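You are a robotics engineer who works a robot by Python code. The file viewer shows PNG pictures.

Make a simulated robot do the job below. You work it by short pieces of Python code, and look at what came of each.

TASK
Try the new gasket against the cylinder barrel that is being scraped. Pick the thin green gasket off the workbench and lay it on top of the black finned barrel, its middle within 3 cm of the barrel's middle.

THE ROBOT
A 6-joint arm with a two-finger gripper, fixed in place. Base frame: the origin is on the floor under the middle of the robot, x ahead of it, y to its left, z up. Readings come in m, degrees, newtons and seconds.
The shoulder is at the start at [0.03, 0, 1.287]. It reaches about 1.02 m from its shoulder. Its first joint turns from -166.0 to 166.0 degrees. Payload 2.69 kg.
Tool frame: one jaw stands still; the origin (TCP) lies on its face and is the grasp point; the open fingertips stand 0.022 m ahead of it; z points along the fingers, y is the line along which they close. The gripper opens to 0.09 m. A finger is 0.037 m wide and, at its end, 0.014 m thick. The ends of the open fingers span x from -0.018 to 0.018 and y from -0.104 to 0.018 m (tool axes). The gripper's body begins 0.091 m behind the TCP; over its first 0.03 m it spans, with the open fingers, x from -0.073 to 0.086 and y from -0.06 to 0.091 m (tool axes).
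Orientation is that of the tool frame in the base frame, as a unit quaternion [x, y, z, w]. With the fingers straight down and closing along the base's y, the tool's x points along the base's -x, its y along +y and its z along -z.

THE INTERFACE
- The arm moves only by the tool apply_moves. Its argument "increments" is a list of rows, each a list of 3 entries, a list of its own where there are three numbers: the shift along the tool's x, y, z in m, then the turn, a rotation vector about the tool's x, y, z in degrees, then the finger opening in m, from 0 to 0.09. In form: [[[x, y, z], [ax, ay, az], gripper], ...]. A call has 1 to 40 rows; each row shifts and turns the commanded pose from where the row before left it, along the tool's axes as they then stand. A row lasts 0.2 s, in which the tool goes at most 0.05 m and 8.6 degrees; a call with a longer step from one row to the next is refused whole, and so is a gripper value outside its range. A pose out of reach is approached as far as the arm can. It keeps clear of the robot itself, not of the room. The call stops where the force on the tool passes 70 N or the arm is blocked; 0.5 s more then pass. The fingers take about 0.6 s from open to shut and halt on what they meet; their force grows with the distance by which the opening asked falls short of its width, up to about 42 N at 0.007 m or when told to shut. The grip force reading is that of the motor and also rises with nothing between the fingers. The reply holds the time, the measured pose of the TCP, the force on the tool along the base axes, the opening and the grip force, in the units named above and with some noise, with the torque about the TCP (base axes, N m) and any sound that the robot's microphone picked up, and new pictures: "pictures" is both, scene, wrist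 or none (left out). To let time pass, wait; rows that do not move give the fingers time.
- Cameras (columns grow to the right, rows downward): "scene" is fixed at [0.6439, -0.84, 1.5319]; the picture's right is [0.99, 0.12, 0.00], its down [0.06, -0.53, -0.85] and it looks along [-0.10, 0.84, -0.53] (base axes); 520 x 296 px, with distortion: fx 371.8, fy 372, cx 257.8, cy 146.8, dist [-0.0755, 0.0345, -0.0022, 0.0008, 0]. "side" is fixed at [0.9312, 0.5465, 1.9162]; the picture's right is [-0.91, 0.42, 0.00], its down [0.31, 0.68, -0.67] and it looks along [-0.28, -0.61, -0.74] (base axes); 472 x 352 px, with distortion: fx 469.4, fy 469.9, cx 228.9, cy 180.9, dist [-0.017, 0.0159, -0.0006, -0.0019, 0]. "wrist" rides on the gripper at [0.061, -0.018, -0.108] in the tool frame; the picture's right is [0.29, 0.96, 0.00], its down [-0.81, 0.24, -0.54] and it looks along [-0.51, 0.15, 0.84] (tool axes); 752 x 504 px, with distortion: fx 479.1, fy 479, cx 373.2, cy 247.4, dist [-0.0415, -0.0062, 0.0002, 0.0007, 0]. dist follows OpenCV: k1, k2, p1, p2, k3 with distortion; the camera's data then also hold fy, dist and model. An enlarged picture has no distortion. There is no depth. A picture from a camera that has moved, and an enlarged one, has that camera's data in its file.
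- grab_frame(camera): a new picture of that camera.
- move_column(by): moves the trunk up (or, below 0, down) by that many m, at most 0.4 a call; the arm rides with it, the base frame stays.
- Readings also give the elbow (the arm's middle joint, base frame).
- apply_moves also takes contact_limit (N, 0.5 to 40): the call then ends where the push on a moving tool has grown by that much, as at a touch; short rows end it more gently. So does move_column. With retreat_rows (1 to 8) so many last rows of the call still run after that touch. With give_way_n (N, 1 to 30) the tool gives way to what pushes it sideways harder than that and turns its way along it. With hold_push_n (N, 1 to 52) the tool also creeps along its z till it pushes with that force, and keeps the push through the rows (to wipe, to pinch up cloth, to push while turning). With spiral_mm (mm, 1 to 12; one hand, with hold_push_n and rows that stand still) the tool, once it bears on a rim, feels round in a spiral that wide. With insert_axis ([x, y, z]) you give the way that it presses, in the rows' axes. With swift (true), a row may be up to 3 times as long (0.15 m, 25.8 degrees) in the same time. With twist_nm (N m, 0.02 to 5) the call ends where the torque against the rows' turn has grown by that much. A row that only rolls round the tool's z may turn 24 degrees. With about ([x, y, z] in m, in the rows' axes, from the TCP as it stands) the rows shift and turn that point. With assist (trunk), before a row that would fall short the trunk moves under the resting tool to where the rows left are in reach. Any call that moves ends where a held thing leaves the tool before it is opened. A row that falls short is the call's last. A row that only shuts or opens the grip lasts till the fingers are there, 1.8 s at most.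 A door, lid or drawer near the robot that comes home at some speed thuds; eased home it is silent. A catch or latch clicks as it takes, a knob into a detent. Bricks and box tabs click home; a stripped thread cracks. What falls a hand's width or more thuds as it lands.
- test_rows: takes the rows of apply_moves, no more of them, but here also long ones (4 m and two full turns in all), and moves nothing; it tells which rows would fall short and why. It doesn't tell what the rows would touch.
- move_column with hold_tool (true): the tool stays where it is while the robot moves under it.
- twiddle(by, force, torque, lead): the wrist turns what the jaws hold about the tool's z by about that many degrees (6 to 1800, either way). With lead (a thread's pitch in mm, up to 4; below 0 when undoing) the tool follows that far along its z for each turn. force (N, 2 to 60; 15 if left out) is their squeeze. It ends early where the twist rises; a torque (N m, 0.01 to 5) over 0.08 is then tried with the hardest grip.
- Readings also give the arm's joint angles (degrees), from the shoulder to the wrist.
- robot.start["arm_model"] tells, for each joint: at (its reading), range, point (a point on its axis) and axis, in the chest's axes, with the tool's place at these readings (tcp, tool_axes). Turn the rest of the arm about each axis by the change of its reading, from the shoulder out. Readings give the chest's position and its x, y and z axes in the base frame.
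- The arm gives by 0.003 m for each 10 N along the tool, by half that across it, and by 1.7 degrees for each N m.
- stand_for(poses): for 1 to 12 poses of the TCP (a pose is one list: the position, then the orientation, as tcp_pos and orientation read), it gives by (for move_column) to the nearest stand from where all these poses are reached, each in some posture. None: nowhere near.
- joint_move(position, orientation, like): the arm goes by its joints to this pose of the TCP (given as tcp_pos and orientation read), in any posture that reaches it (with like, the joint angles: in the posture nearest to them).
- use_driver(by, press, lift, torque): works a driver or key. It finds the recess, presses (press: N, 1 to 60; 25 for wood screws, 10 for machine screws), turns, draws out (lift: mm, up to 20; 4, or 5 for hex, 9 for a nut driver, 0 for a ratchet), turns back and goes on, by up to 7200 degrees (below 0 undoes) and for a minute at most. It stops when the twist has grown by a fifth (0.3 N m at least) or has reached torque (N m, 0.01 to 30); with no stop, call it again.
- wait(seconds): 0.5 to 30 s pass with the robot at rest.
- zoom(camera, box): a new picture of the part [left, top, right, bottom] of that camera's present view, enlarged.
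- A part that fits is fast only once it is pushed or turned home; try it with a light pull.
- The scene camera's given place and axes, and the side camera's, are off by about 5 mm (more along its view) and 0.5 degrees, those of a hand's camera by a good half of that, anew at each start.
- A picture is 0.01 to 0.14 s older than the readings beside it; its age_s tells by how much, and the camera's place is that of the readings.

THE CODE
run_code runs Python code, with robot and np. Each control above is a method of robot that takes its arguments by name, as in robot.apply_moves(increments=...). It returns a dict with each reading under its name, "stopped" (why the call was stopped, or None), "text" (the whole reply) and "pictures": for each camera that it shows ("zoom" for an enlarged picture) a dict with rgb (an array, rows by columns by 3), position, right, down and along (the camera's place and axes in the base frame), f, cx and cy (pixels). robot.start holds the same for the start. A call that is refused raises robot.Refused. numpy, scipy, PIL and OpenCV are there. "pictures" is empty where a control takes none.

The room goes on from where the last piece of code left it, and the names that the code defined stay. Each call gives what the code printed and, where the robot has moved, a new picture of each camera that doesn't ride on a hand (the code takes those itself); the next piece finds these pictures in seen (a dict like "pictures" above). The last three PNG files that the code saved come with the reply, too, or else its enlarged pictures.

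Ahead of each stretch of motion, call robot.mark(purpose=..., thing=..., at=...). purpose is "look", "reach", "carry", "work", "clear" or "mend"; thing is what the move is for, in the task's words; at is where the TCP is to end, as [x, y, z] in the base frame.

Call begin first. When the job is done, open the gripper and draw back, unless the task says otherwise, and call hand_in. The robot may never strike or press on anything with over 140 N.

Request:
begin()

```text
The code runs in /workdir/runs/start0.
t: 0.0
tcp_pos: [0.426, -0.4386, 1.2003]
orientation: [0.0, 1.0, 0.001, -0.002]
contact_force: [0.6, 0.3, -0.8]
moment: [0.0, 0.0, -0.01]
gripper_width: 0.0903
grip_force: 0.1
joint angles: [47.9, 32.5, 0.0, 90.1, 0.0, 57.4, -47.9]
elbow: [0.1993, -0.1869, 1.6119]
trunk travel left (down, up): [-0.356, 0.184]
chest position: [0.0036, -0.0029, 1.2866]
chest axes: [[1.0, 0.0, -0.0024], [0.0, 1.0, 0.0022], [0.0024, -0.0022, 1.0]]
at 0 s; pictures: scene, side
```

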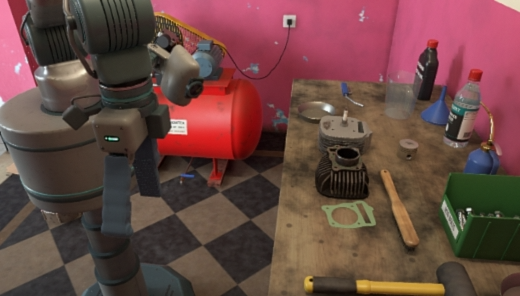

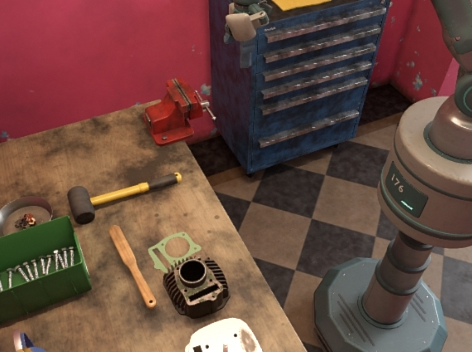

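```python
print(robot.start.keys())
for k,v in robot.start.items():
    if k!='pictures': print(k, v)
for c,p in robot.start['pictures'].items():
    print(c,{k:(v if k!='rgb' else v.shape) for k,v in p.items()})
z1=robot.zoom(camera='scene',box=[300,135,400,240])
z2=robot.zoom(camera='side',box=[135,220,245,330])
for z in (z1,z2):
    print({k:(v if k!='rgb' else v.shape) for k,v in z['pictures']['zoom'].items()})
```

```text
dict_keys(['stopped', 'text', 't', 'tcp_pos', 'orientation', 'contact_force', 'moment', 'gripper_width', 'grip_force', 'joint angles', 'elbow', 'trunk travel left (down, up)', 'chest position', 'chest axes', 'pictures', 'arm_model'])
stopped None
text t: 0.0
tcp_pos: [0.426, -0.4386, 1.2003]
orientation: [0.0, 1.0, 0.001, -0.002]
contact_force: [0.6, 0.3, -0.8]
moment: [0.0, 0.0, -0.01]
gripper_width: 0.0903
grip_force: 0.1
joint angles: [47.9, 32.5, 0.0, 90.1, 0.0, 57.4, -47.9]
elbow: [0.1993, -0.1869, 1.6119]
trunk travel left (down, up): [-0.356, 0.184]
chest position: [0.0036, -0.0029, 1.2866]
chest axes: [[1.0, 0.0, -0.0024], [0.0, 1.0, 0.0022], [0.0024, -0.0022, 1.0]]
t 0.0
tcp_pos [0.426, -0.4386, 1.2003]
orientation [0.0, 1.0, 0.001, -0.002]
contact_force [0.6, 0.3, -0.8]
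moment [0.0, 0.0, -0.01]
gripper_width 0.0903
grip_force 0.1
joint angles [47.9, 32.5, 0.0, 90.1, 0.0, 57.4, -47.9]
elbow [0.1993, -0.1869, 1.6119]
trunk travel left (down, up) [-0.356, 0.184]
chest position [0.0036, -0.0029, 1.2866]
chest axes [[1.0, 0.0, -0.0024], [0.0, 1.0, 0.0022], [0.0024, -0.0022, 1.0]]
arm_model {'at': [47.91, 32.46, 0.0, 90.07, 0.01, 57.36, -47.92], 'range': [[-164.0, 164.0], [-84.0, 118.0], [0.0, 0.0], [2.0, 147.0], [-164.0, 164.0], [-115.0, 115.0], [-172.0, 172.0]], 'point': [[0.0273, 0.0025, -0.1724], [0.0269, 0.0029, 0.0007], [0.0704, -0.0454, 0.1036], [0.1944, -0.1827, 0.3226], [0.2765, -0.2735, 0.2919], [0.4207, -0.4331, 0.1557], [0.4209, -0.4334, 0.0857]], 'axis': [[0.0024, -0.0022, -1.0], [0.7421, 0.6703, 0.0003], [0.0, 0.0, 0.0], [0.7421, 0.6703, 0.0003], [0.5664, -0.6269, -0.5349], [0.7422, 0.6702, 0.0004], [0.0038, -0.0036, -1.0]], 'slides': [False, False, False, False, False, False, False], 'tcp': [0.4216, -0.434, -0.0823], 'tool_axes': [[-1.0, 0.0, -0.0038], [0.0, 1.0, -0.0036], [0.0038, -0.0036, -1.0]]}
scene {'position': array([ 0.6439, -0.84  ,  1.5319]), 'right': array([0.9925, 0.1219, 0.    ]), 'down': array([ 0.0646, -0.5259, -0.8481]), 'along': array([-0.1034,  0.8418, -0.5299]), 'f': 371.8, 'cx': 257.8, 'cy': 146.8, 'fy': 372.0, 'dist': array([-0.0755,  0.0345, -0.0022,  0.0008,  0.    ]), 'model': 'radial', 'age_s': 0.069, 'rgb': (296, 520, 3)}
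wrist {'position': array([ 0.3666, -0.4583,  1.3067]), 'right': array([-0.2877,  0.9577,  0.001 ]), 'down': array([0.8088, 0.2424, 0.5359]), 'along': array([ 0.5129,  0.155 , -0.8444]), 'f': 479.1, 'cx': 373.2, 'cy': 247.4, 'fy': 479.0, 'dist': array([-0.0415, -0.0062,  0.0002,  0.0007,  0.    ]), 'model': 'radial', 'age_s': 0.036, 'rgb': (504, 752, 3)}
side {'position': array([0.9312, 0.5465, 1.9162]), 'right': array([-0.9088,  0.4172,  0.    ]), 'down': array([ 0.3098,  0.675 , -0.6696]), 'along': array([-0.2793, -0.6086, -0.7427]), 'f': 469.4, 'cx': 228.9, 'cy': 180.9, 'fy': 469.9, 'dist': array([-0.017 ,  0.0159, -0.0006, -0.0019,  0.    ]), 'model': 'radial', 'age_s': 0.099, 'rgb': (352, 472, 3)}
{'position': array([ 0.6439, -0.84  ,  1.5319]), 'right': array([0.9925, 0.1219, 0.    ]), 'down': array([ 0.0646, -0.5259, -0.8481]), 'along': array([-0.1034,  0.8418, -0.5299]), 'f': 1030.4, 'cx': 1.3, 'cy': 32.6, 'age_s': 0.069, 'rgb': (295, 520, 3)}
{'position': array([0.9312, 0.5465, 1.9162]), 'right': array([-0.9088,  0.4172,  0.    ]), 'down': array([ 0.3098,  0.675 , -0.6696]), 'along': array([-0.2793, -0.6086, -0.7427]), 'f': 1493.4, 'cx': 359.5, 'cy': -124.3, 'age_s': 0.099, 'rgb': (351, 472, 3)}
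at 0 s; pictures: 002_zoom.png, 003_zoom.png
```

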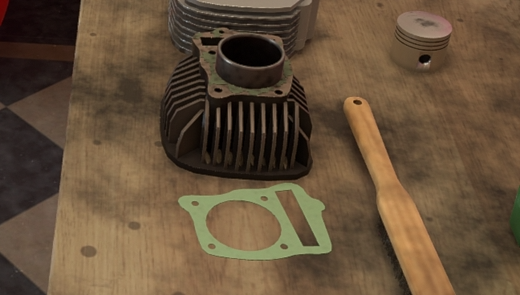

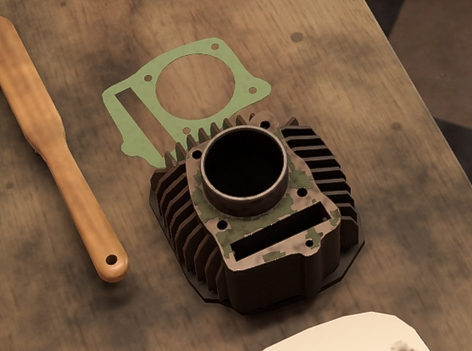

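```python
from PIL import Image
import cv2
def save(p,name,s=1):
    im=Image.fromarray(p['rgb'] if isinstance(p,dict) else p)
    if s!=1: im=im.resize((int(im.width*s),int(im.height*s)),Image.LANCZOS)
    im.save(name)
def info(p): return {k:(v if k!='rgb' else v.shape) for k,v in p.items()}
zs_g=robot.zoom(camera='scene',box=[310,192,390,237])['pictures']['zoom']
zd_g=robot.zoom(camera='side',box=[138,224,214,281])['pictures']['zoom']
save(zs_g,'a.png',2);save(zd_g,'b.png',2);save(robot.start['pictures']['wrist'],'c.png')
print(info(zs_g),info(zd_g))
```

```text
{'position': array([ 0.6439, -0.84  ,  1.5319]), 'right': array([0.9925, 0.1219, 0.    ]), 'down': array([ 0.0646, -0.5259, -0.8481]), 'along': array([-0.1034,  0.8418, -0.5299]), 'f': 2370.5, 'cx': -334.1, 'cy': -288.7, 'age_s': 0.069, 'rgb': (295, 520, 3)} {'position': array([0.9312, 0.5465, 1.9162]), 'right': array([-0.9088,  0.4172,  0.    ]), 'down': array([ 0.3098,  0.675 , -0.6696]), 'along': array([-0.2793, -0.6086, -0.7427]), 'f': 2884.6, 'cx': 561.0, 'cy': -264.6, 'age_s': 0.099, 'rgb': (351, 472, 3)}
at 0 s; pictures: a.png, b.png, c.png
```

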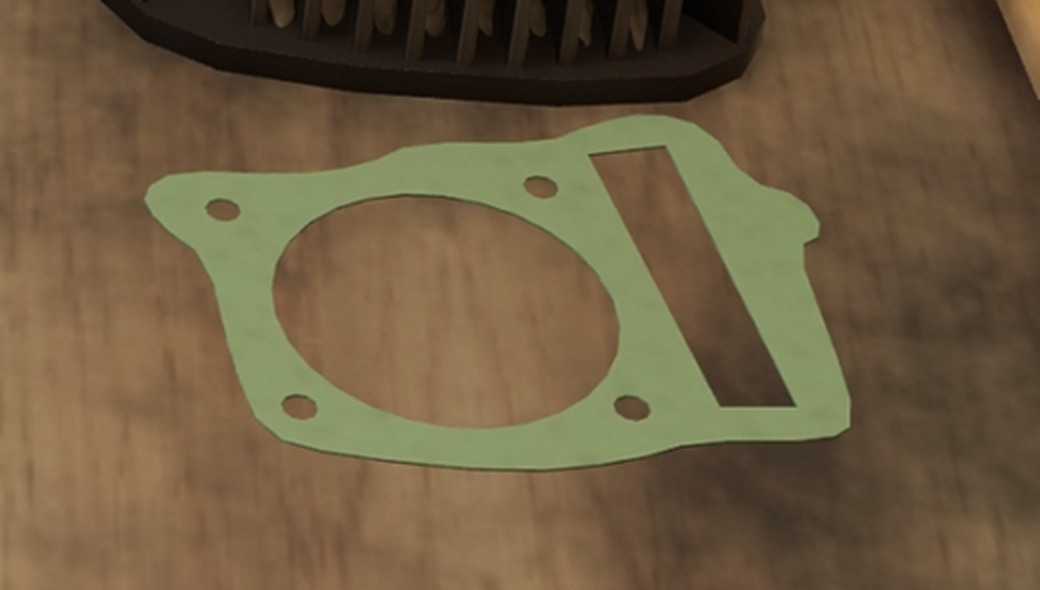

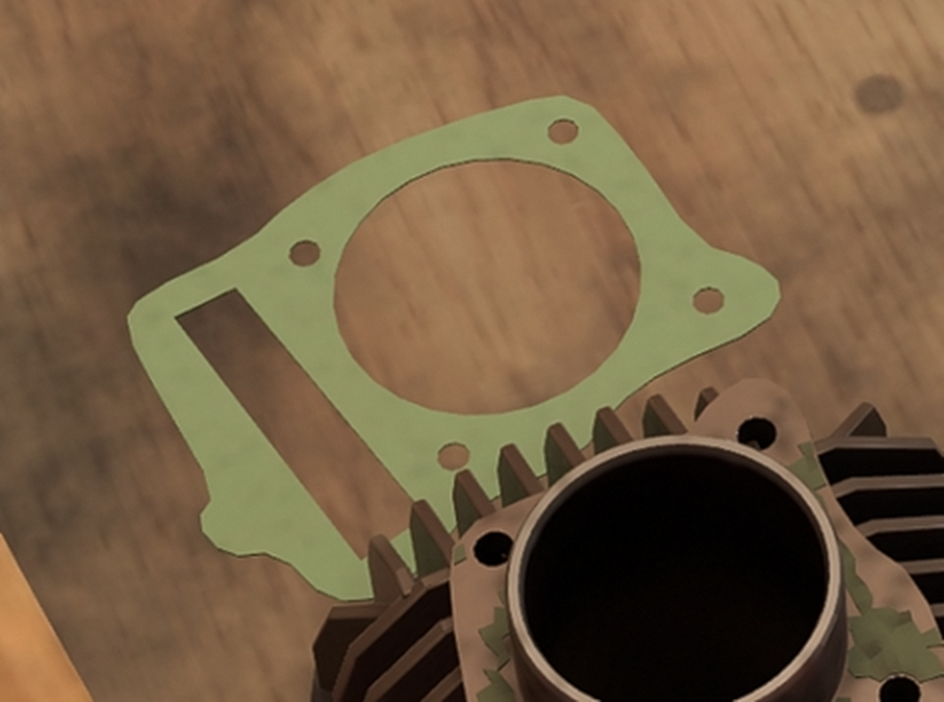

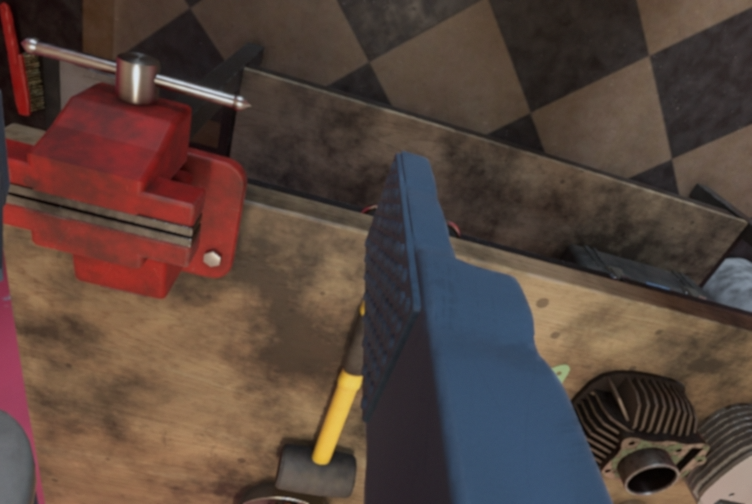

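```python
def ray(p,u,v):
    if 'dist' in p and p.get('dist') is not None:
        K=np.array([[p['f'],0,p['cx']],[0,p.get('fy',p['f']),p['cy']],[0,0,1]])
        x,y=cv2.undistortPoints(np.array([[[u,v]]],float),K,np.array(p['dist'],float))[0,0]
    else:
        x,y=(u-p['cx'])/p['f'],(v-p['cy'])/p['f']
    d=x*np.array(p['right'])+y*np.array(p['down'])+np.array(p['along'])
    return np.array(p['position'],float),d/np.linalg.norm(d)
def tri(rs):
    A=np.zeros((3,3));b=np.zeros(3)
    for o,d in rs:
        M=np.eye(3)-np.outer(d,d);A+=M;b+=M@o
    X=np.linalg.solve(A,b)
    return X,[np.linalg.norm(np.cross(X-o,d)) for o,d in rs]
def onz(p,u,v,z):
    o,d=ray(p,u,v);return o+d*(z-o[2])/d[2]
def proj(p,X):
    X=np.atleast_2d(X)-p['position']
    x=X@p['right']/(X@p['along']);y=X@p['down']/(X@p['along'])
    if 'dist' in p:
        k1,k2,p1,p2,k3=p['dist'];r2=x*x+y*y;s=1+k1*r2+k2*r2**2+k3*r2**3
        x,y=x*s+2*p1*x*y+p2*(r2+2*x*x),y*s+p1*(r2+2*y*y)+2*p2*x*y
    return np.c_[x*p['f']+p['cx'],y*p.get('fy',p['f'])+p['cy']]
def h(u,v,s=2): return ((u+.5)/s-.5,(v+.5)/s-.5)
np.set_printoptions(precision=4,suppress=True)
pairs={'A':((223,209),(708,300)),'B':((540,186),(454,456)),'C':((632,407),(304,253)),'D':((299,406),(563,131)),'s1':((796,406),(175,318)),'s2':((720,406),(236,288)),'s3':((666,146),(362,560))}
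G={}
for k,(a,b) in pairs.items():
    X,e=tri([ray(zs_g,*h(*a)),ray(zd_g,*h(*b))]);G[k]=X;print(k,X,np.round(e,4))
zs_b=robot.zoom(camera='scene',box=[305,138,390,186])['pictures']['zoom']
zd_b=robot.zoom(camera='side',box=[158,252,234,309])['pictures']['zoom']
save(zs_b,'a.png',2);save(zd_b,'b.png',2)
```

```text
A [ 0.7292 -0.1087  0.902 ] [0.0029 0.0029]
B [ 0.7914 -0.0949  0.9026] [0.0035 0.0035]
C [ 0.8028 -0.1557  0.902 ] [0.0036 0.0036]
D [ 0.7413 -0.1624  0.9014] [0.0031 0.0031]
s1 [ 0.8331 -0.1517  0.902 ] [0.004 0.004]
s2 [ 0.819  -0.1534  0.902 ] [0.0039 0.0039]
s3 [ 0.8172 -0.0797  0.9028] [0.0039 0.0039]
at 0 s; pictures: a.png, b.png
```

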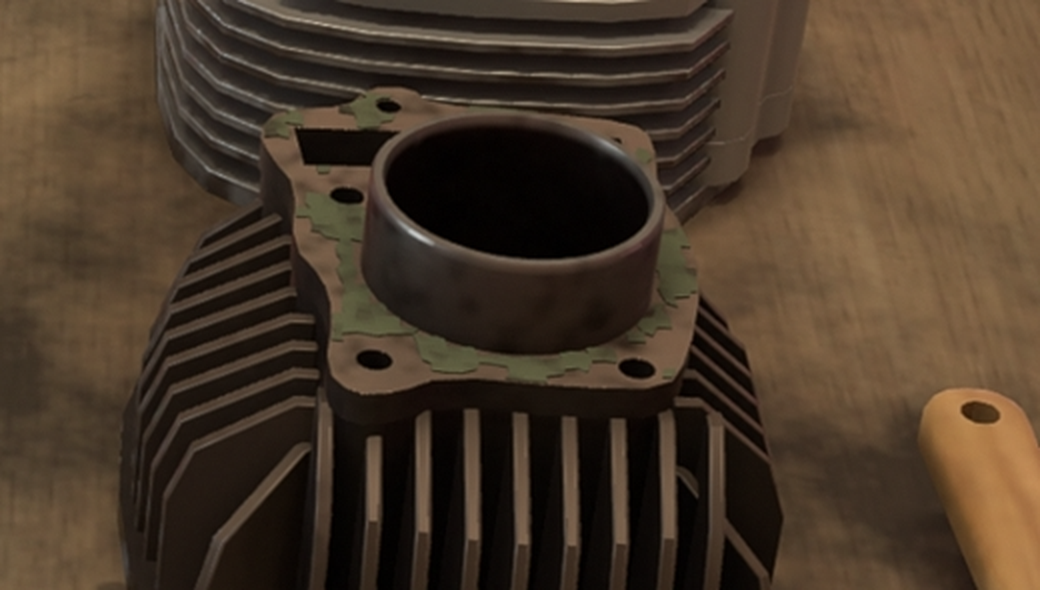

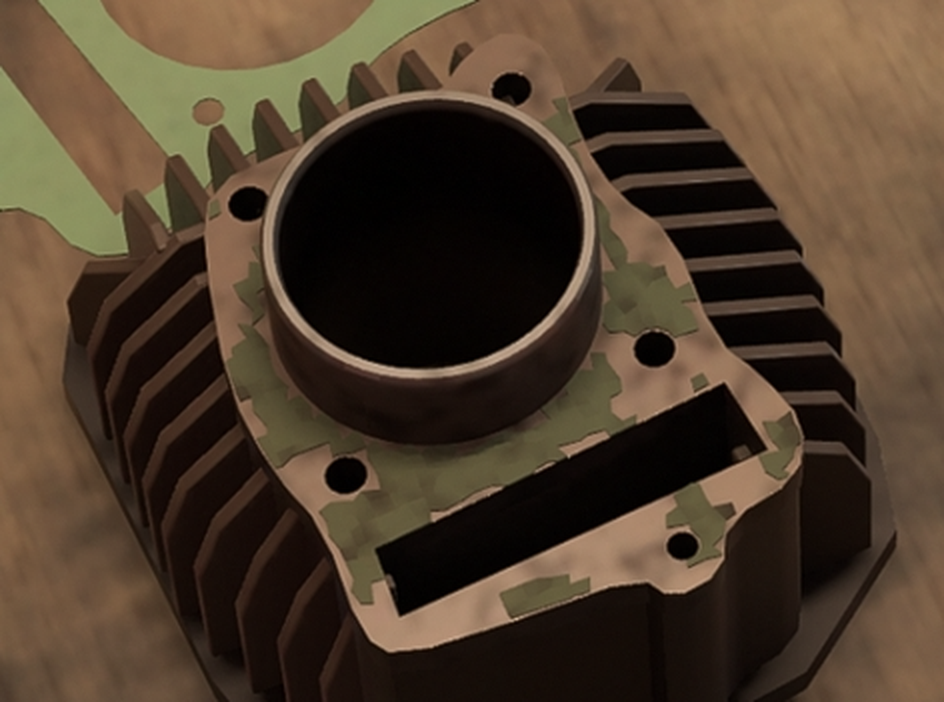

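```python
pairs={'A':((373,359),(511,88)),'D':((636,368),(248,203)),'B':((346,195),(654,348)),'E':((388,105),(682,545)),'s3':((294,129),(768,451)),'s4':((304,165),(724,384))}
B={}
for k,(a,b) in pairs.items():
    X,e=tri([ray(zs_b,*h(*a)),ray(zd_b,*h(*b))]);B[k]=X;print(k,X,np.round(e,4))
print('sleeve',tri([ray(zs_b,*h(517,190)),ray(zd_b,*h(429,235))]))
zf=robot.zoom(camera='scene',box=[70,150,200,245])['pictures']['zoom']
zw=robot.zoom(camera='wrist',box=[320,130,500,260])['pictures']['zoom']
zf2=robot.zoom(camera='scene',box=[85,195,165,240])['pictures']['zoom']
save(zf,'a.png',2);save(zw,'b.png');save(zf2,'c.png',2)
```

```text
A [ 0.7463 -0.0298  0.9746] [0.0027 0.0027]
D [ 0.8015 -0.027   0.975 ] [0.0032 0.0032]
B [0.7437 0.0338 0.9754] [0.0026 0.0026]
E [0.7552 0.0731 0.9761] [0.0028 0.0028]
s3 [0.7331 0.0617 0.9749] [0.0027 0.0027]
s4 [0.7349 0.0459 0.9751] [0.0026 0.0026]
sleeve (array([0.7766, 0.0066, 0.9969]), [np.float64(0.0030050080096018657), np.float64(0.003005008009601736)])
at 0 s; pictures: a.png, b.png, c.png
```

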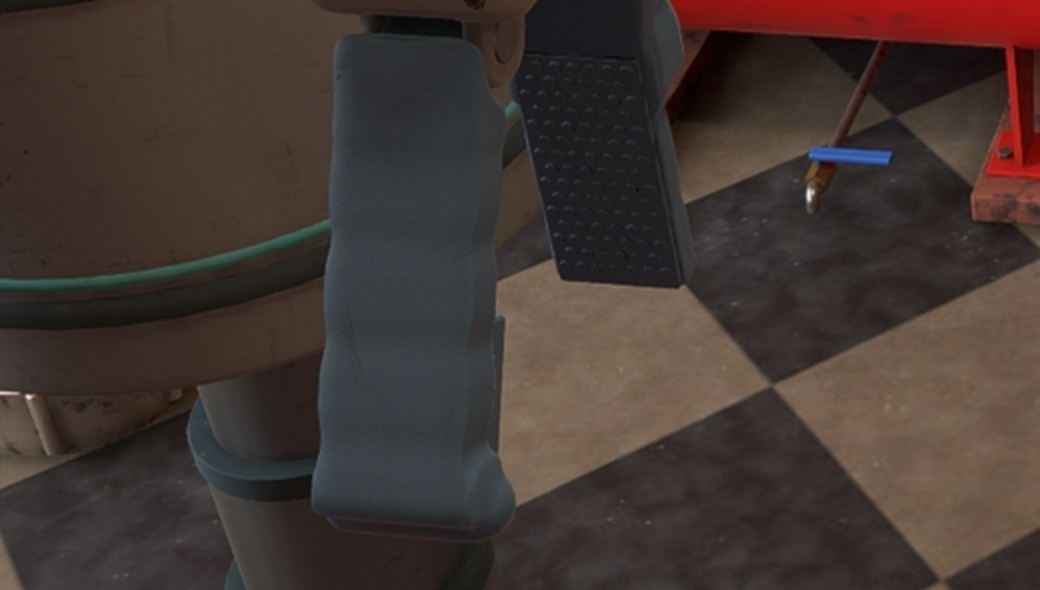

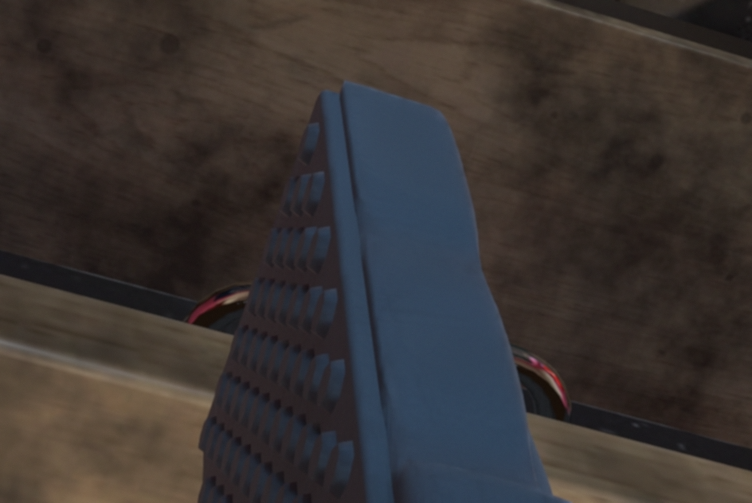

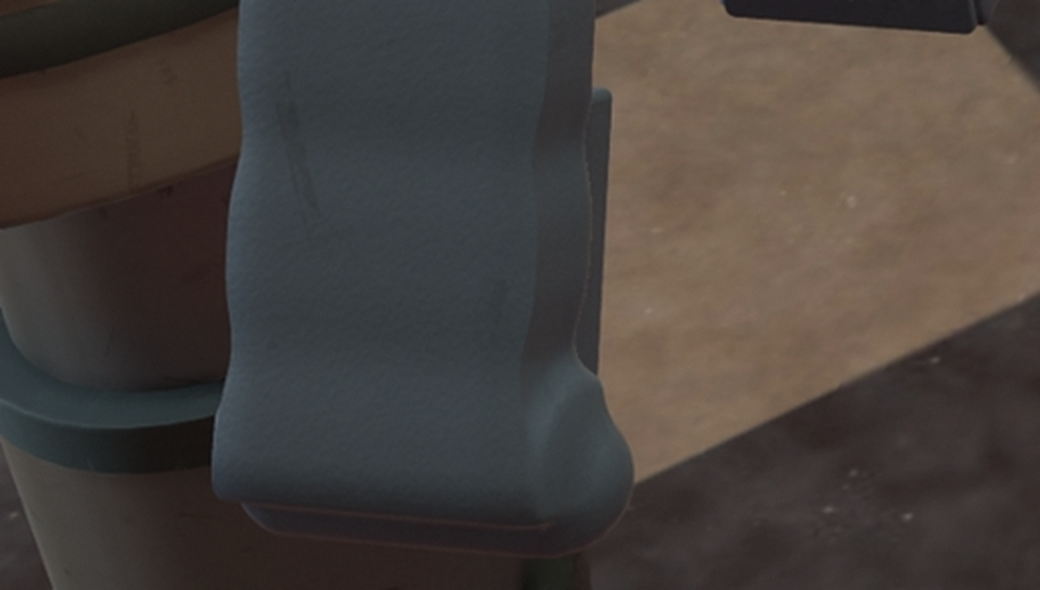

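```python
from scipy.spatial.transform import Rotation as Rot
T0=np.array(robot.start['tcp_pos']);R0=Rot.from_quat(robot.start['orientation'])
def tool_plane(p,u,v,T,R,axis,val):
    o,d=ray(p,u,v);o=R.inv().apply(o-T);d=R.inv().apply(d)
    return o+d*(val-o[axis])/d[axis]
for uv in [(561,280),(680,288),(517,56),(637,59)]:
    print('fixed',tool_plane(zf,*h(*uv),T0,R0,1,0.0))
for uv in [(216,497),(265,531),(555,556),(632,480),(610,92)]:
    print('moving',uv,tool_plane(zf2,*h(*uv),T0,R0,1,-0.104),tool_plane(zf2,*h(*uv),T0,R0,1,-0.09))
zg=robot.zoom(camera='scene',box=[0,20,330,250])['pictures']['zoom']
save(zg,'a.png',2)
def ortho(p,c,z,half=0.08,res=0.0002):
    n=int(2*half/res)
    xs=c[0]+(np.arange(n)-n/2)*res; ys=c[1]-(np.arange(n)-n/2)*res
    X,Y=np.meshgrid(xs,ys)
    uv=proj(p,np.c_[X.ravel(),Y.ravel(),np.full(n*n,z)]).astype(np.float32)
    return cv2.remap(p['rgb'],uv[:,0].reshape(n,n),uv[:,1].reshape(n,n),cv2.INTER_CUBIC)
def grid(im,step=50):
    im=im.copy()
    for i in range(0,im.shape[0],step):
        im[i,::4]=255;im[::4,i]=255
    return im
o1=ortho(zs_g,(0.78,-0.125),0.902);o2=ortho(zd_g,(0.78,-0.125),0.902)
save(np.hstack([grid(o1),grid(o2)]),'b.png')
o3=ortho(zs_b,(0.775,0.02),0.975);o4=ortho(zd_b,(0.775,0.02),0.975)
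save(np.hstack([grid(o3),grid(o4)]),'c.png')
```

```text
fixed [0.0071 0.     0.0204]
fixed [-0.023   0.      0.0198]
fixed [ 0.0062  0.     -0.0454]
fixed [-0.0224  0.     -0.0471]
moving (216, 497) [ 0.0117 -0.104  -0.0049] [ 0.0225 -0.09    0.0105]
moving (265, 531) [ 0.0077 -0.104  -0.0009] [ 0.0183 -0.09    0.0148]
moving (555, 556) [-0.0217 -0.104  -0.0014] [-0.0125 -0.09    0.0143]
moving (632, 480) [-0.0314 -0.104  -0.0127] [-0.0227 -0.09    0.0024]
moving (610, 92) [-0.0383 -0.104  -0.0612] [-0.0299 -0.09   -0.0483]
at 0 s; pictures: a.png, b.png, c.png
```

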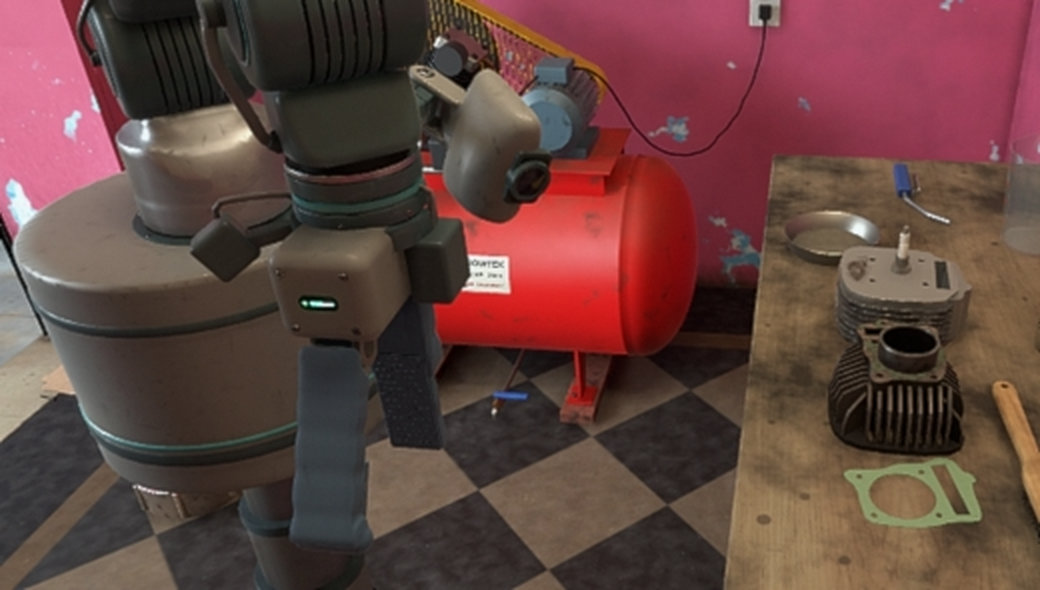

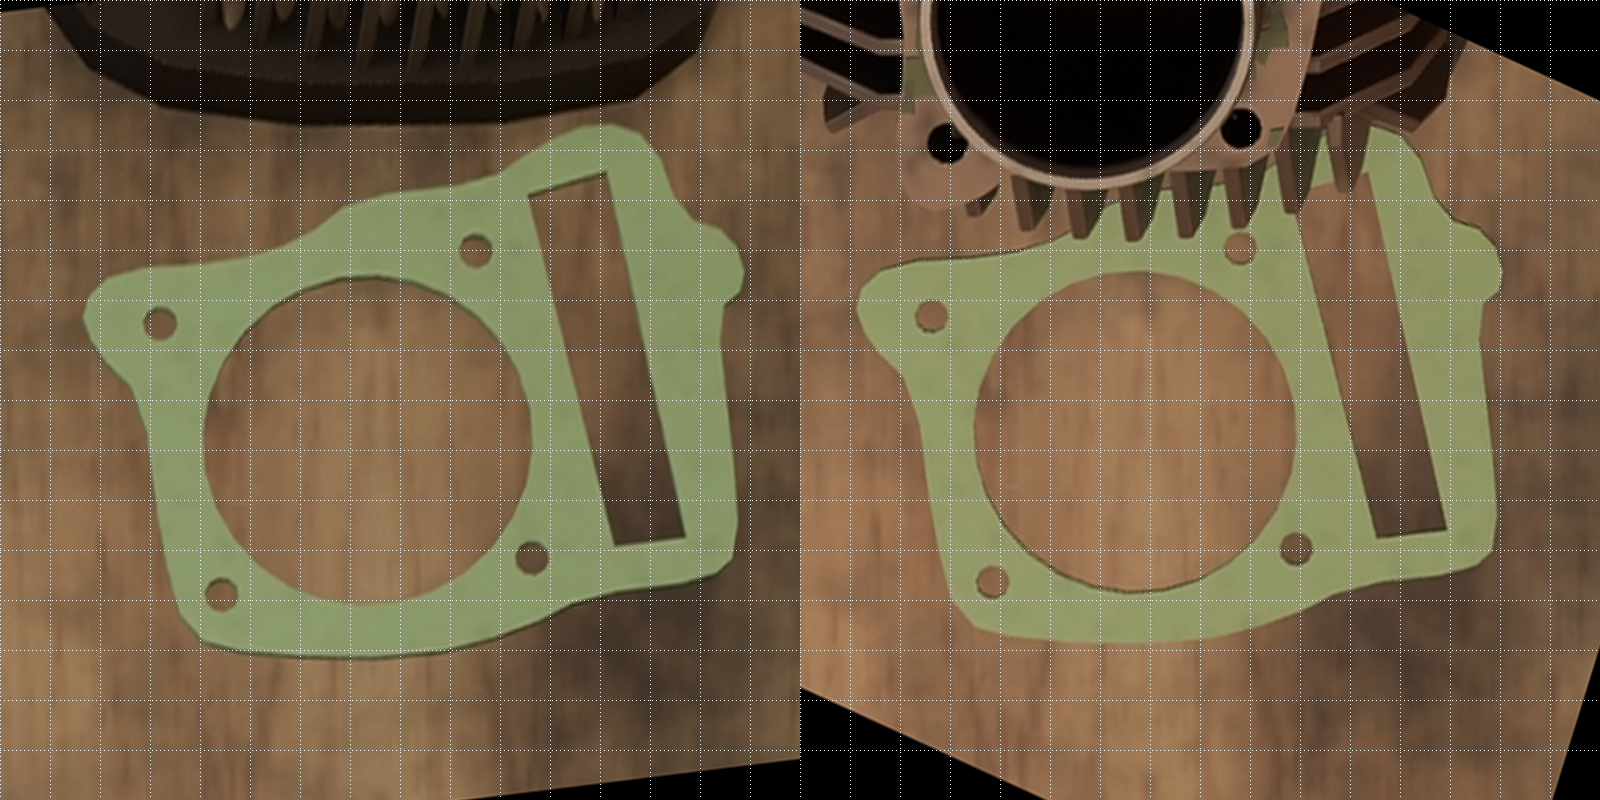

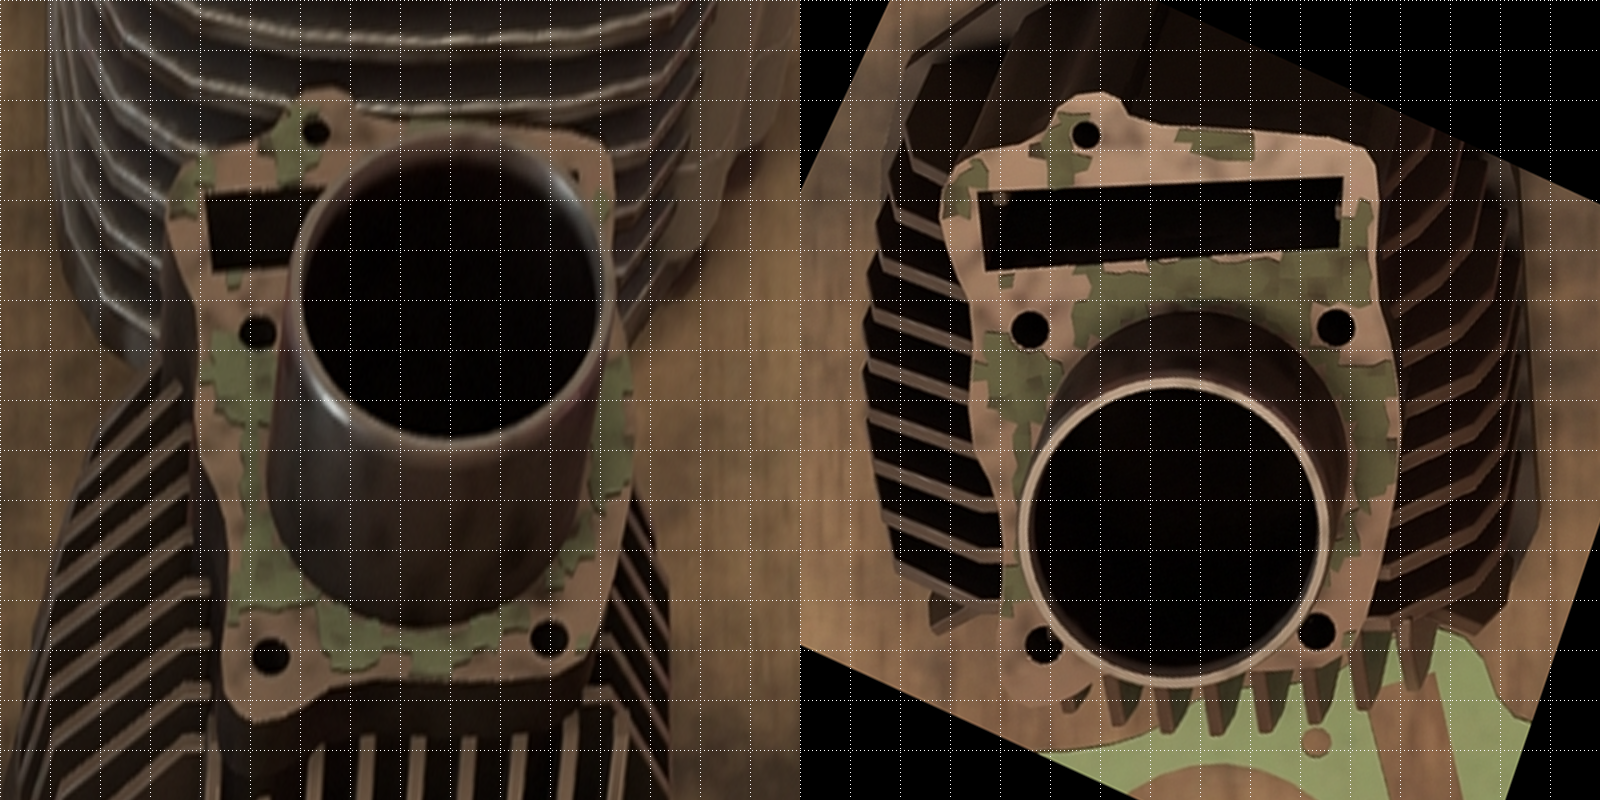

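```python
RD=Rot.from_quat([0,1,0,0])
def ori(yaw,tx=0,ty=0):
    return Rot.from_euler('z',yaw,degrees=True)*RD*Rot.from_rotvec([tx,ty,0],degrees=True)
def rows_from(poses,T,R,grips):
    rows=[]
    for (P,Q),g in zip(poses,grips):
        rows.append([R.inv().apply(P-T).tolist(),(R.inv()*Q).as_rotvec(degrees=True).tolist(),float(g)])
        T,R=P,Q
    return rows
def ease(s): return s*s*(3-2*s)
def bez(pts,s):
    pts=[np.array(p,float) for p in pts]
    while len(pts)>1: pts=[a*(1-s)+b*s for a,b in zip(pts[:-1],pts[1:])]
    return pts[0]
def path(T,R,ctrl,Q,n,g0,g1,r0=0,r1=1):
    rv=(R.inv()*Q).as_rotvec();poses=[];gs=[]
    for i in range(1,n+1):
        s=ease(i/n);sr=ease(np.clip((i/n-r0)/(r1-r0),0,1))
        poses.append((bez([T]+list(ctrl),s),R*Rot.from_rotvec(rv*sr)));gs.append(g0+(g1-g0)*min(1,i/(0.8*n)))
    return rows_from(poses,T,R,gs)
def show(r):
    print(r['text'])
def pose(r): return np.array(r['tcp_pos']),Rot.from_quat(r['orientation'])
ps=[(np.array([0.771,-0.156,0.96]),ori(3)),(np.array([0.771,-0.158,0.915]),ori(3)),(np.array([0.771,-0.158,1.05]),ori(3)),(np.array([0.804,0.004,1.05]),ori(83)),(np.array([0.804,0.004,1.018]),ori(83))]
print(robot.test_rows(increments=rows_from(ps,T0,R0,[0.03]*5))['text'])
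# bench edge
sc=robot.start['pictures']['scene'];sd=robot.start['pictures']['side']
print(onz(sc,269,294,0.902),onz(sc,292,82,0.902),onz(sd,305,350,0.902),onz(sd,187,145,0.902))
zw2=robot.zoom(camera='wrist',box=[0,60,400,340])['pictures']['zoom'];save(zw2,'a.png')
```

```text
every row is in reach
[ 0.6097 -0.3808  0.902 ] [0.6056 0.7181 0.902 ] [0.6062 0.2407 0.902 ] [ 0.6058 -0.4762  0.902 ]
at 0 s; pictures: scene, side, a.png
```

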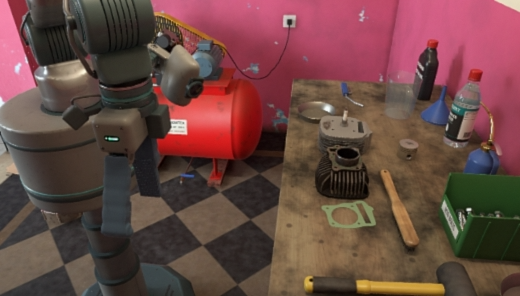

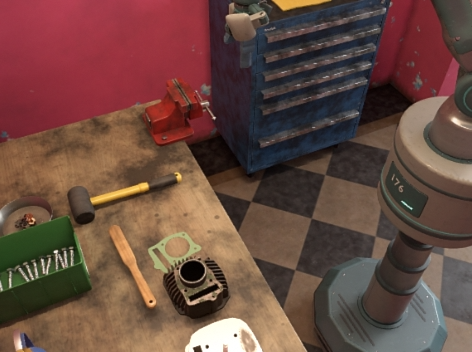

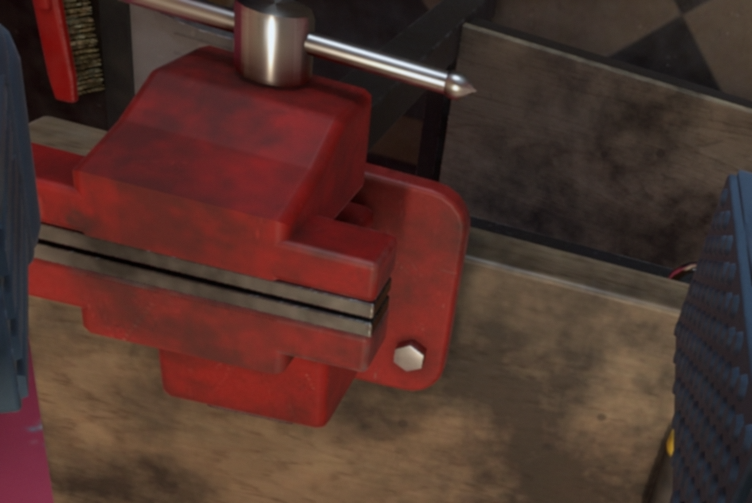

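```python
zw3=robot.zoom(camera='wrist',box=[0,60,120,200])['pictures']['zoom']
im=np.clip(zw3['rgb'].astype(float)*2.2,0,255).astype(np.uint8);save(im,'a.png')
for uv in [(8,35),(40,228),(20,410)]:
    print(uv,tool_plane(zw2,*uv,T0,R0,1,-0.09),tool_plane(zw2,*uv,T0,R0,0,-0.015),tool_plane(zw2,*uv,T0,R0,0,0.015))
for uv in [(322,92),(200,450),(345,82),(443,112)]:
    print(uv,tool_plane(zw,*uv,T0,R0,1,0.0),tool_plane(zw,*uv,T0,R0,0,-0.015),tool_plane(zw,*uv,T0,R0,0,0.015))
zg=robot.zoom(camera='scene',box=[55,80,200,180])['pictures']['zoom']
save(np.clip(zg['rgb'].astype(float)*1.8,0,255).astype(np.uint8),'b.png',2)
```

```text
(8, 35) [ 0.0151 -0.09   -0.0049] [-0.015  -0.1375  0.0633] [ 0.015  -0.0902 -0.0046]
(40, 228) [-0.0114 -0.09   -0.0039] [-0.015  -0.0936  0.0014] [ 0.015  -0.0639 -0.0418]
(20, 410) [-0.0367 -0.09   -0.0126] [-0.015  -0.0742 -0.0336] [ 0.015  -0.0522 -0.0627]
(322, 92) [0.0156 0.     0.0158] [-0.015   0.0135  0.1002] [0.015  0.0003 0.0174]
(200, 450) [-0.0149  0.      0.0152] [-0.015   0.      0.0154] [ 0.015  -0.0078 -0.0334]
(345, 82) [0.0195 0.     0.0081] [-0.015   0.0166  0.1057] [0.015  0.0021 0.0208]
(443, 112) [ 0.0298  0.     -0.0215] [-0.015   0.0292  0.1052] [0.015  0.0097 0.0204]
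at 0 s; pictures: a.png, b.png
```

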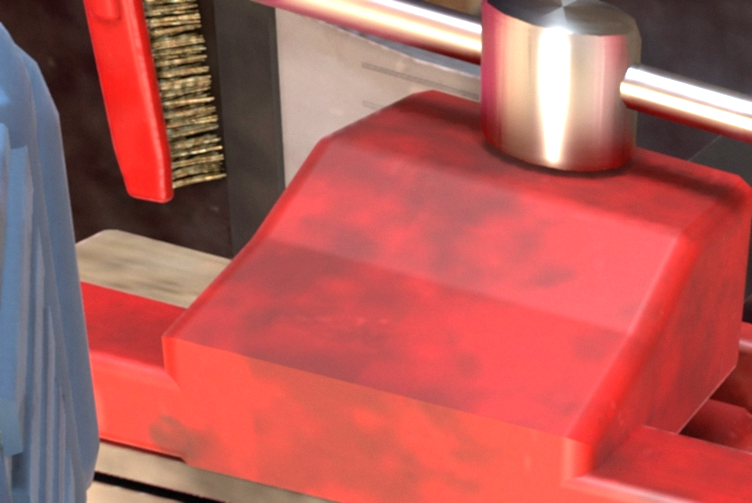

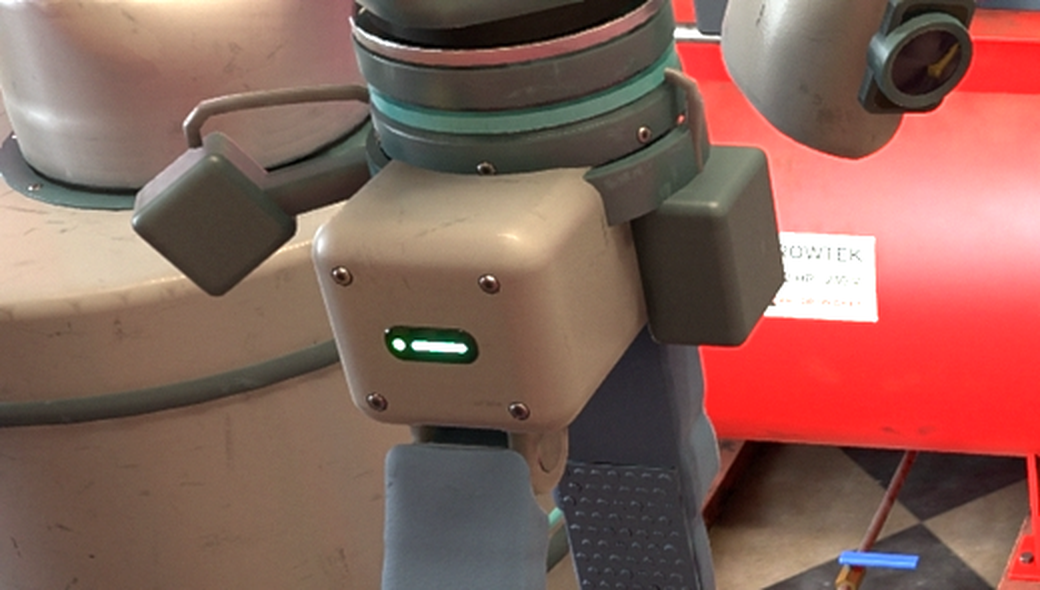

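```python
P=np.array([0.771,-0.156,0.962])
robot.mark(purpose='reach',thing='thin green gasket',at=[0.771,-0.158,0.924])
rows=path(T0,R0,[[0.62,-0.28,1.19],[0.771,-0.156,1.10],P],ori(3),22,0.09,0.024)
print(max(np.linalg.norm(r[0]) for r in rows))
r=robot.apply_moves(increments=rows,pictures='wrist');show(r)
r1=r;w1=robot.grab_frame(camera='wrist')['pictures']['wrist'];save(w1,'a.png',2)
w1z=robot.zoom(camera='wrist',box=[230,105,470,265])['pictures']['zoom'];save(w1z,'b.png',2)
```

```text
0.04014265900649486
t: 5.8
tcp_pos: [0.772, -0.155, 0.964]
orientation: [-0.023, 1.0, 0.001, -0.001]
contact_force: [0.5, 0.3, 0.1]
moment: [-0.01, 0.0, 0.0]
gripper_width: 0.0255
grip_force: 0.2
joint angles: [11.9, 76.1, 0.0, 41.8, 0.0, 62.0, -14.6]
elbow: [0.4273, -0.0848, 1.3467]
joints allow a turn about the tool's z of: [180.0, -150.0]
trunk travel left (down, up): [-0.356, 0.184]
chest position: [0.0059, -0.0013, 1.2868]
chest axes: [[1.0, 0.0, -0.0044], [0.0, 1.0, 0.0009], [0.0044, -0.0009, 1.0]]
at 6 s; pictures: scene, side, a.png, b.png
```

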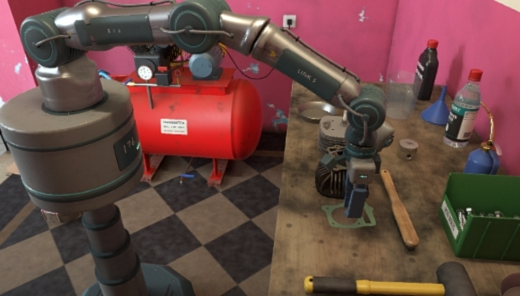

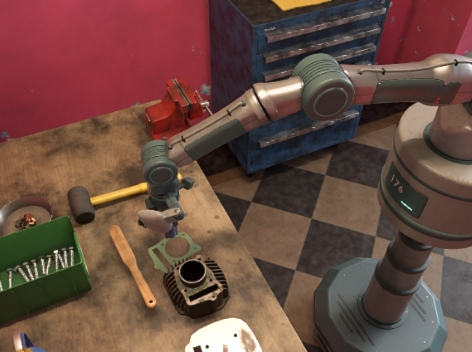

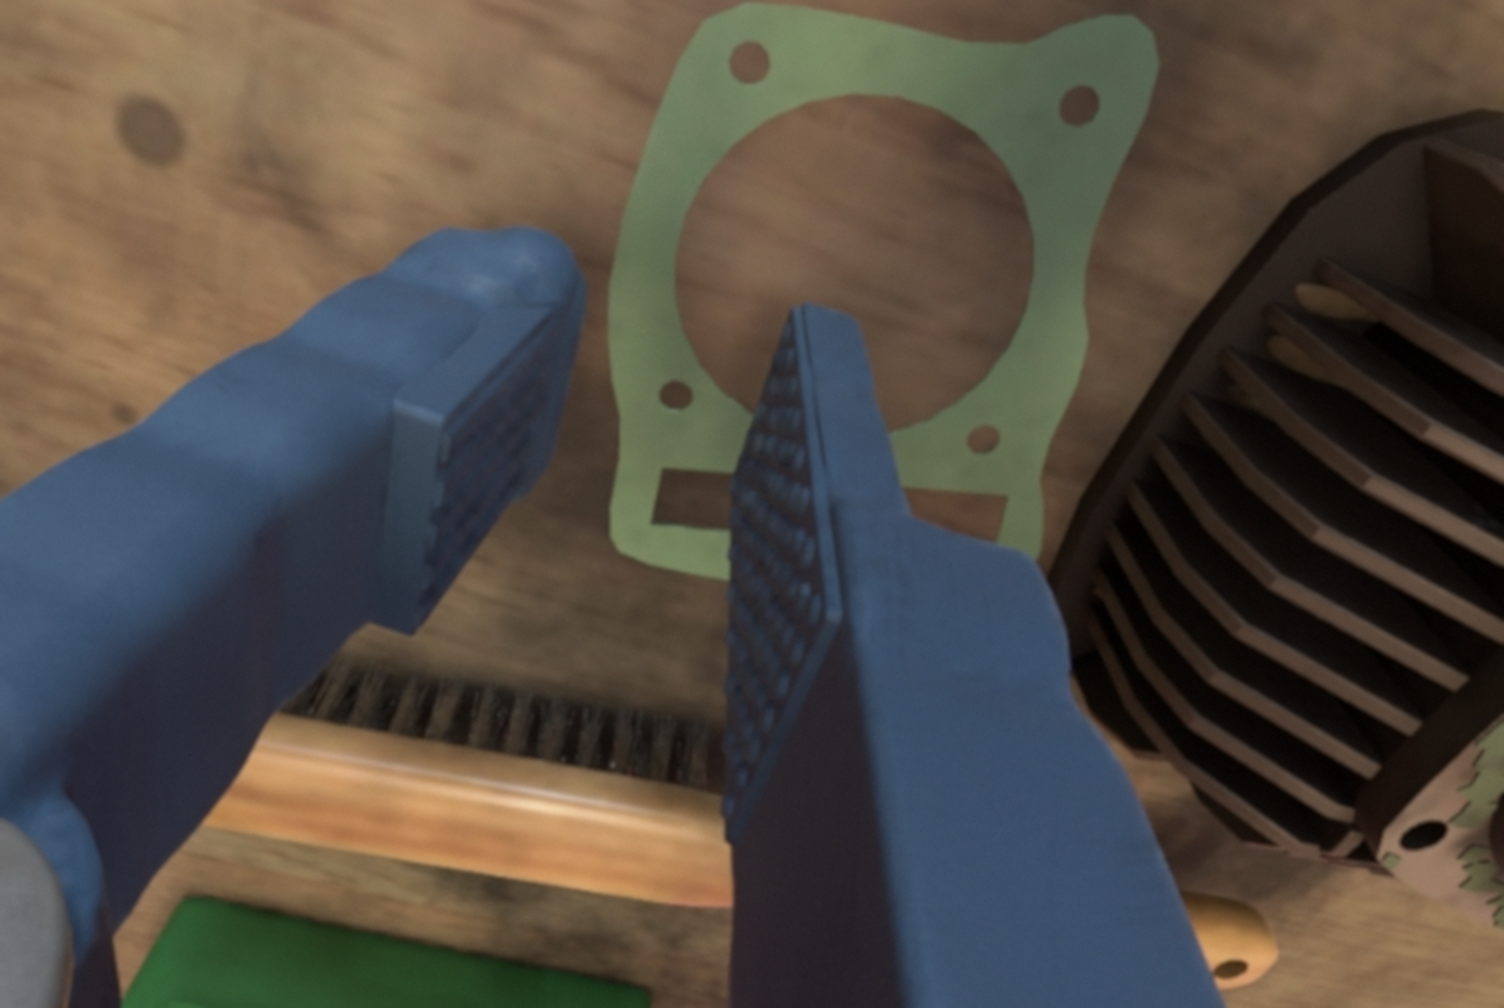

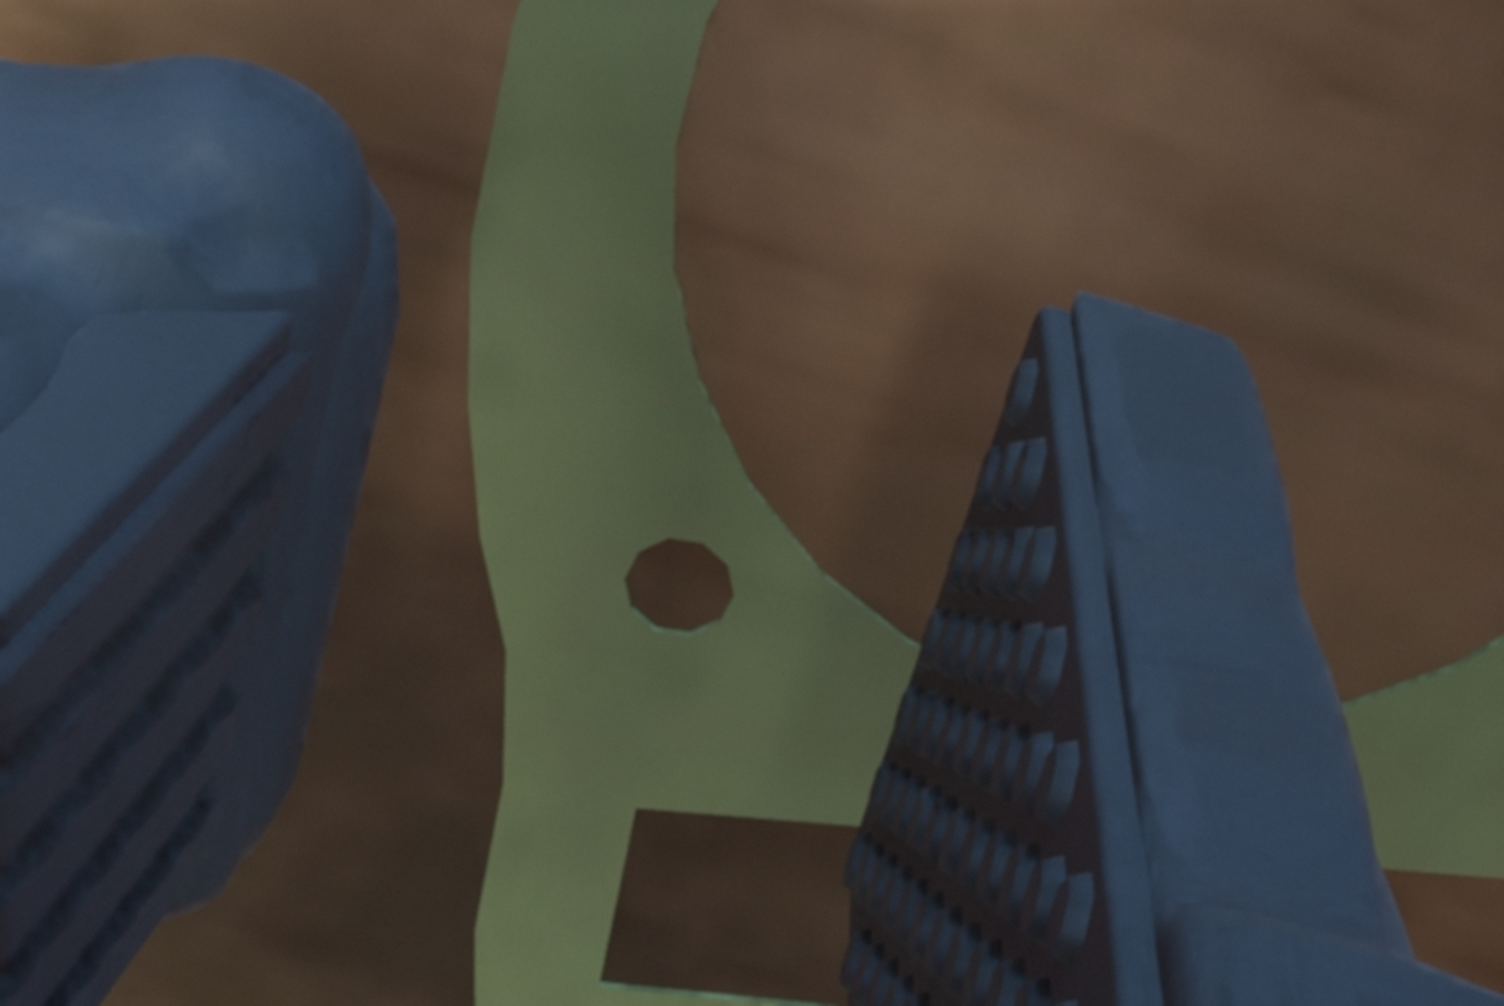

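```python
T1,R1=pose(r1)
pw={'A':(1079,105),'B':(983,439),'C':(676,395),'D':(749,62),'s1':(651,524),'s2':(662,469)}
ps_={'A':((223,209),(708,300)),'B':((540,186),(454,456)),'C':((632,407),(304,253)),'D':((299,406),(563,131)),'s1':((796,406),(175,318)),'s2':((720,406),(236,288))}
for k in pw:
    print(k,onz(w1,*h(*pw[k]),0.902),G[k],tri([ray(w1,*h(*pw[k])),ray(zs_g,*h(*ps_[k][0])),ray(zd_g,*h(*ps_[k][1]))])[0])
def br(p,k=2.0): return np.clip(p['rgb'].astype(float)*k,0,255).astype(np.uint8)
wm=robot.zoom(camera='wrist',box=[150,105,360,265])['pictures']['zoom'];save(br(wm),'a.png',2)
sm=robot.zoom(camera='scene',box=[325,185,390,225])['pictures']['zoom'];save(br(sm),'b.png',2)
dm=robot.zoom(camera='side',box=[140,210,210,260])['pictures']['zoom'];save(br(dm,1.5),'c.png',2)
```

```text
A [ 0.7208 -0.1154  0.902 ] [ 0.7292 -0.1087  0.902 ] [ 0.7262 -0.1115  0.9004]
B [ 0.7834 -0.1017  0.902 ] [ 0.7914 -0.0949  0.9026] [ 0.7893 -0.0972  0.8997]
C [ 0.7946 -0.1626  0.902 ] [ 0.8028 -0.1557  0.902 ] [ 0.8006 -0.1589  0.8997]
D [ 0.7331 -0.1694  0.902 ] [ 0.7413 -0.1624  0.9014] [ 0.7384 -0.1658  0.9004]
s1 [ 0.8254 -0.1586  0.902 ] [ 0.8331 -0.1517  0.902 ] [ 0.8314 -0.1548  0.8996]
s2 [ 0.8116 -0.1604  0.902 ] [ 0.819  -0.1534  0.902 ] [ 0.8172 -0.1566  0.8997]
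at 6 s; pictures: a.png, b.png, c.png
```

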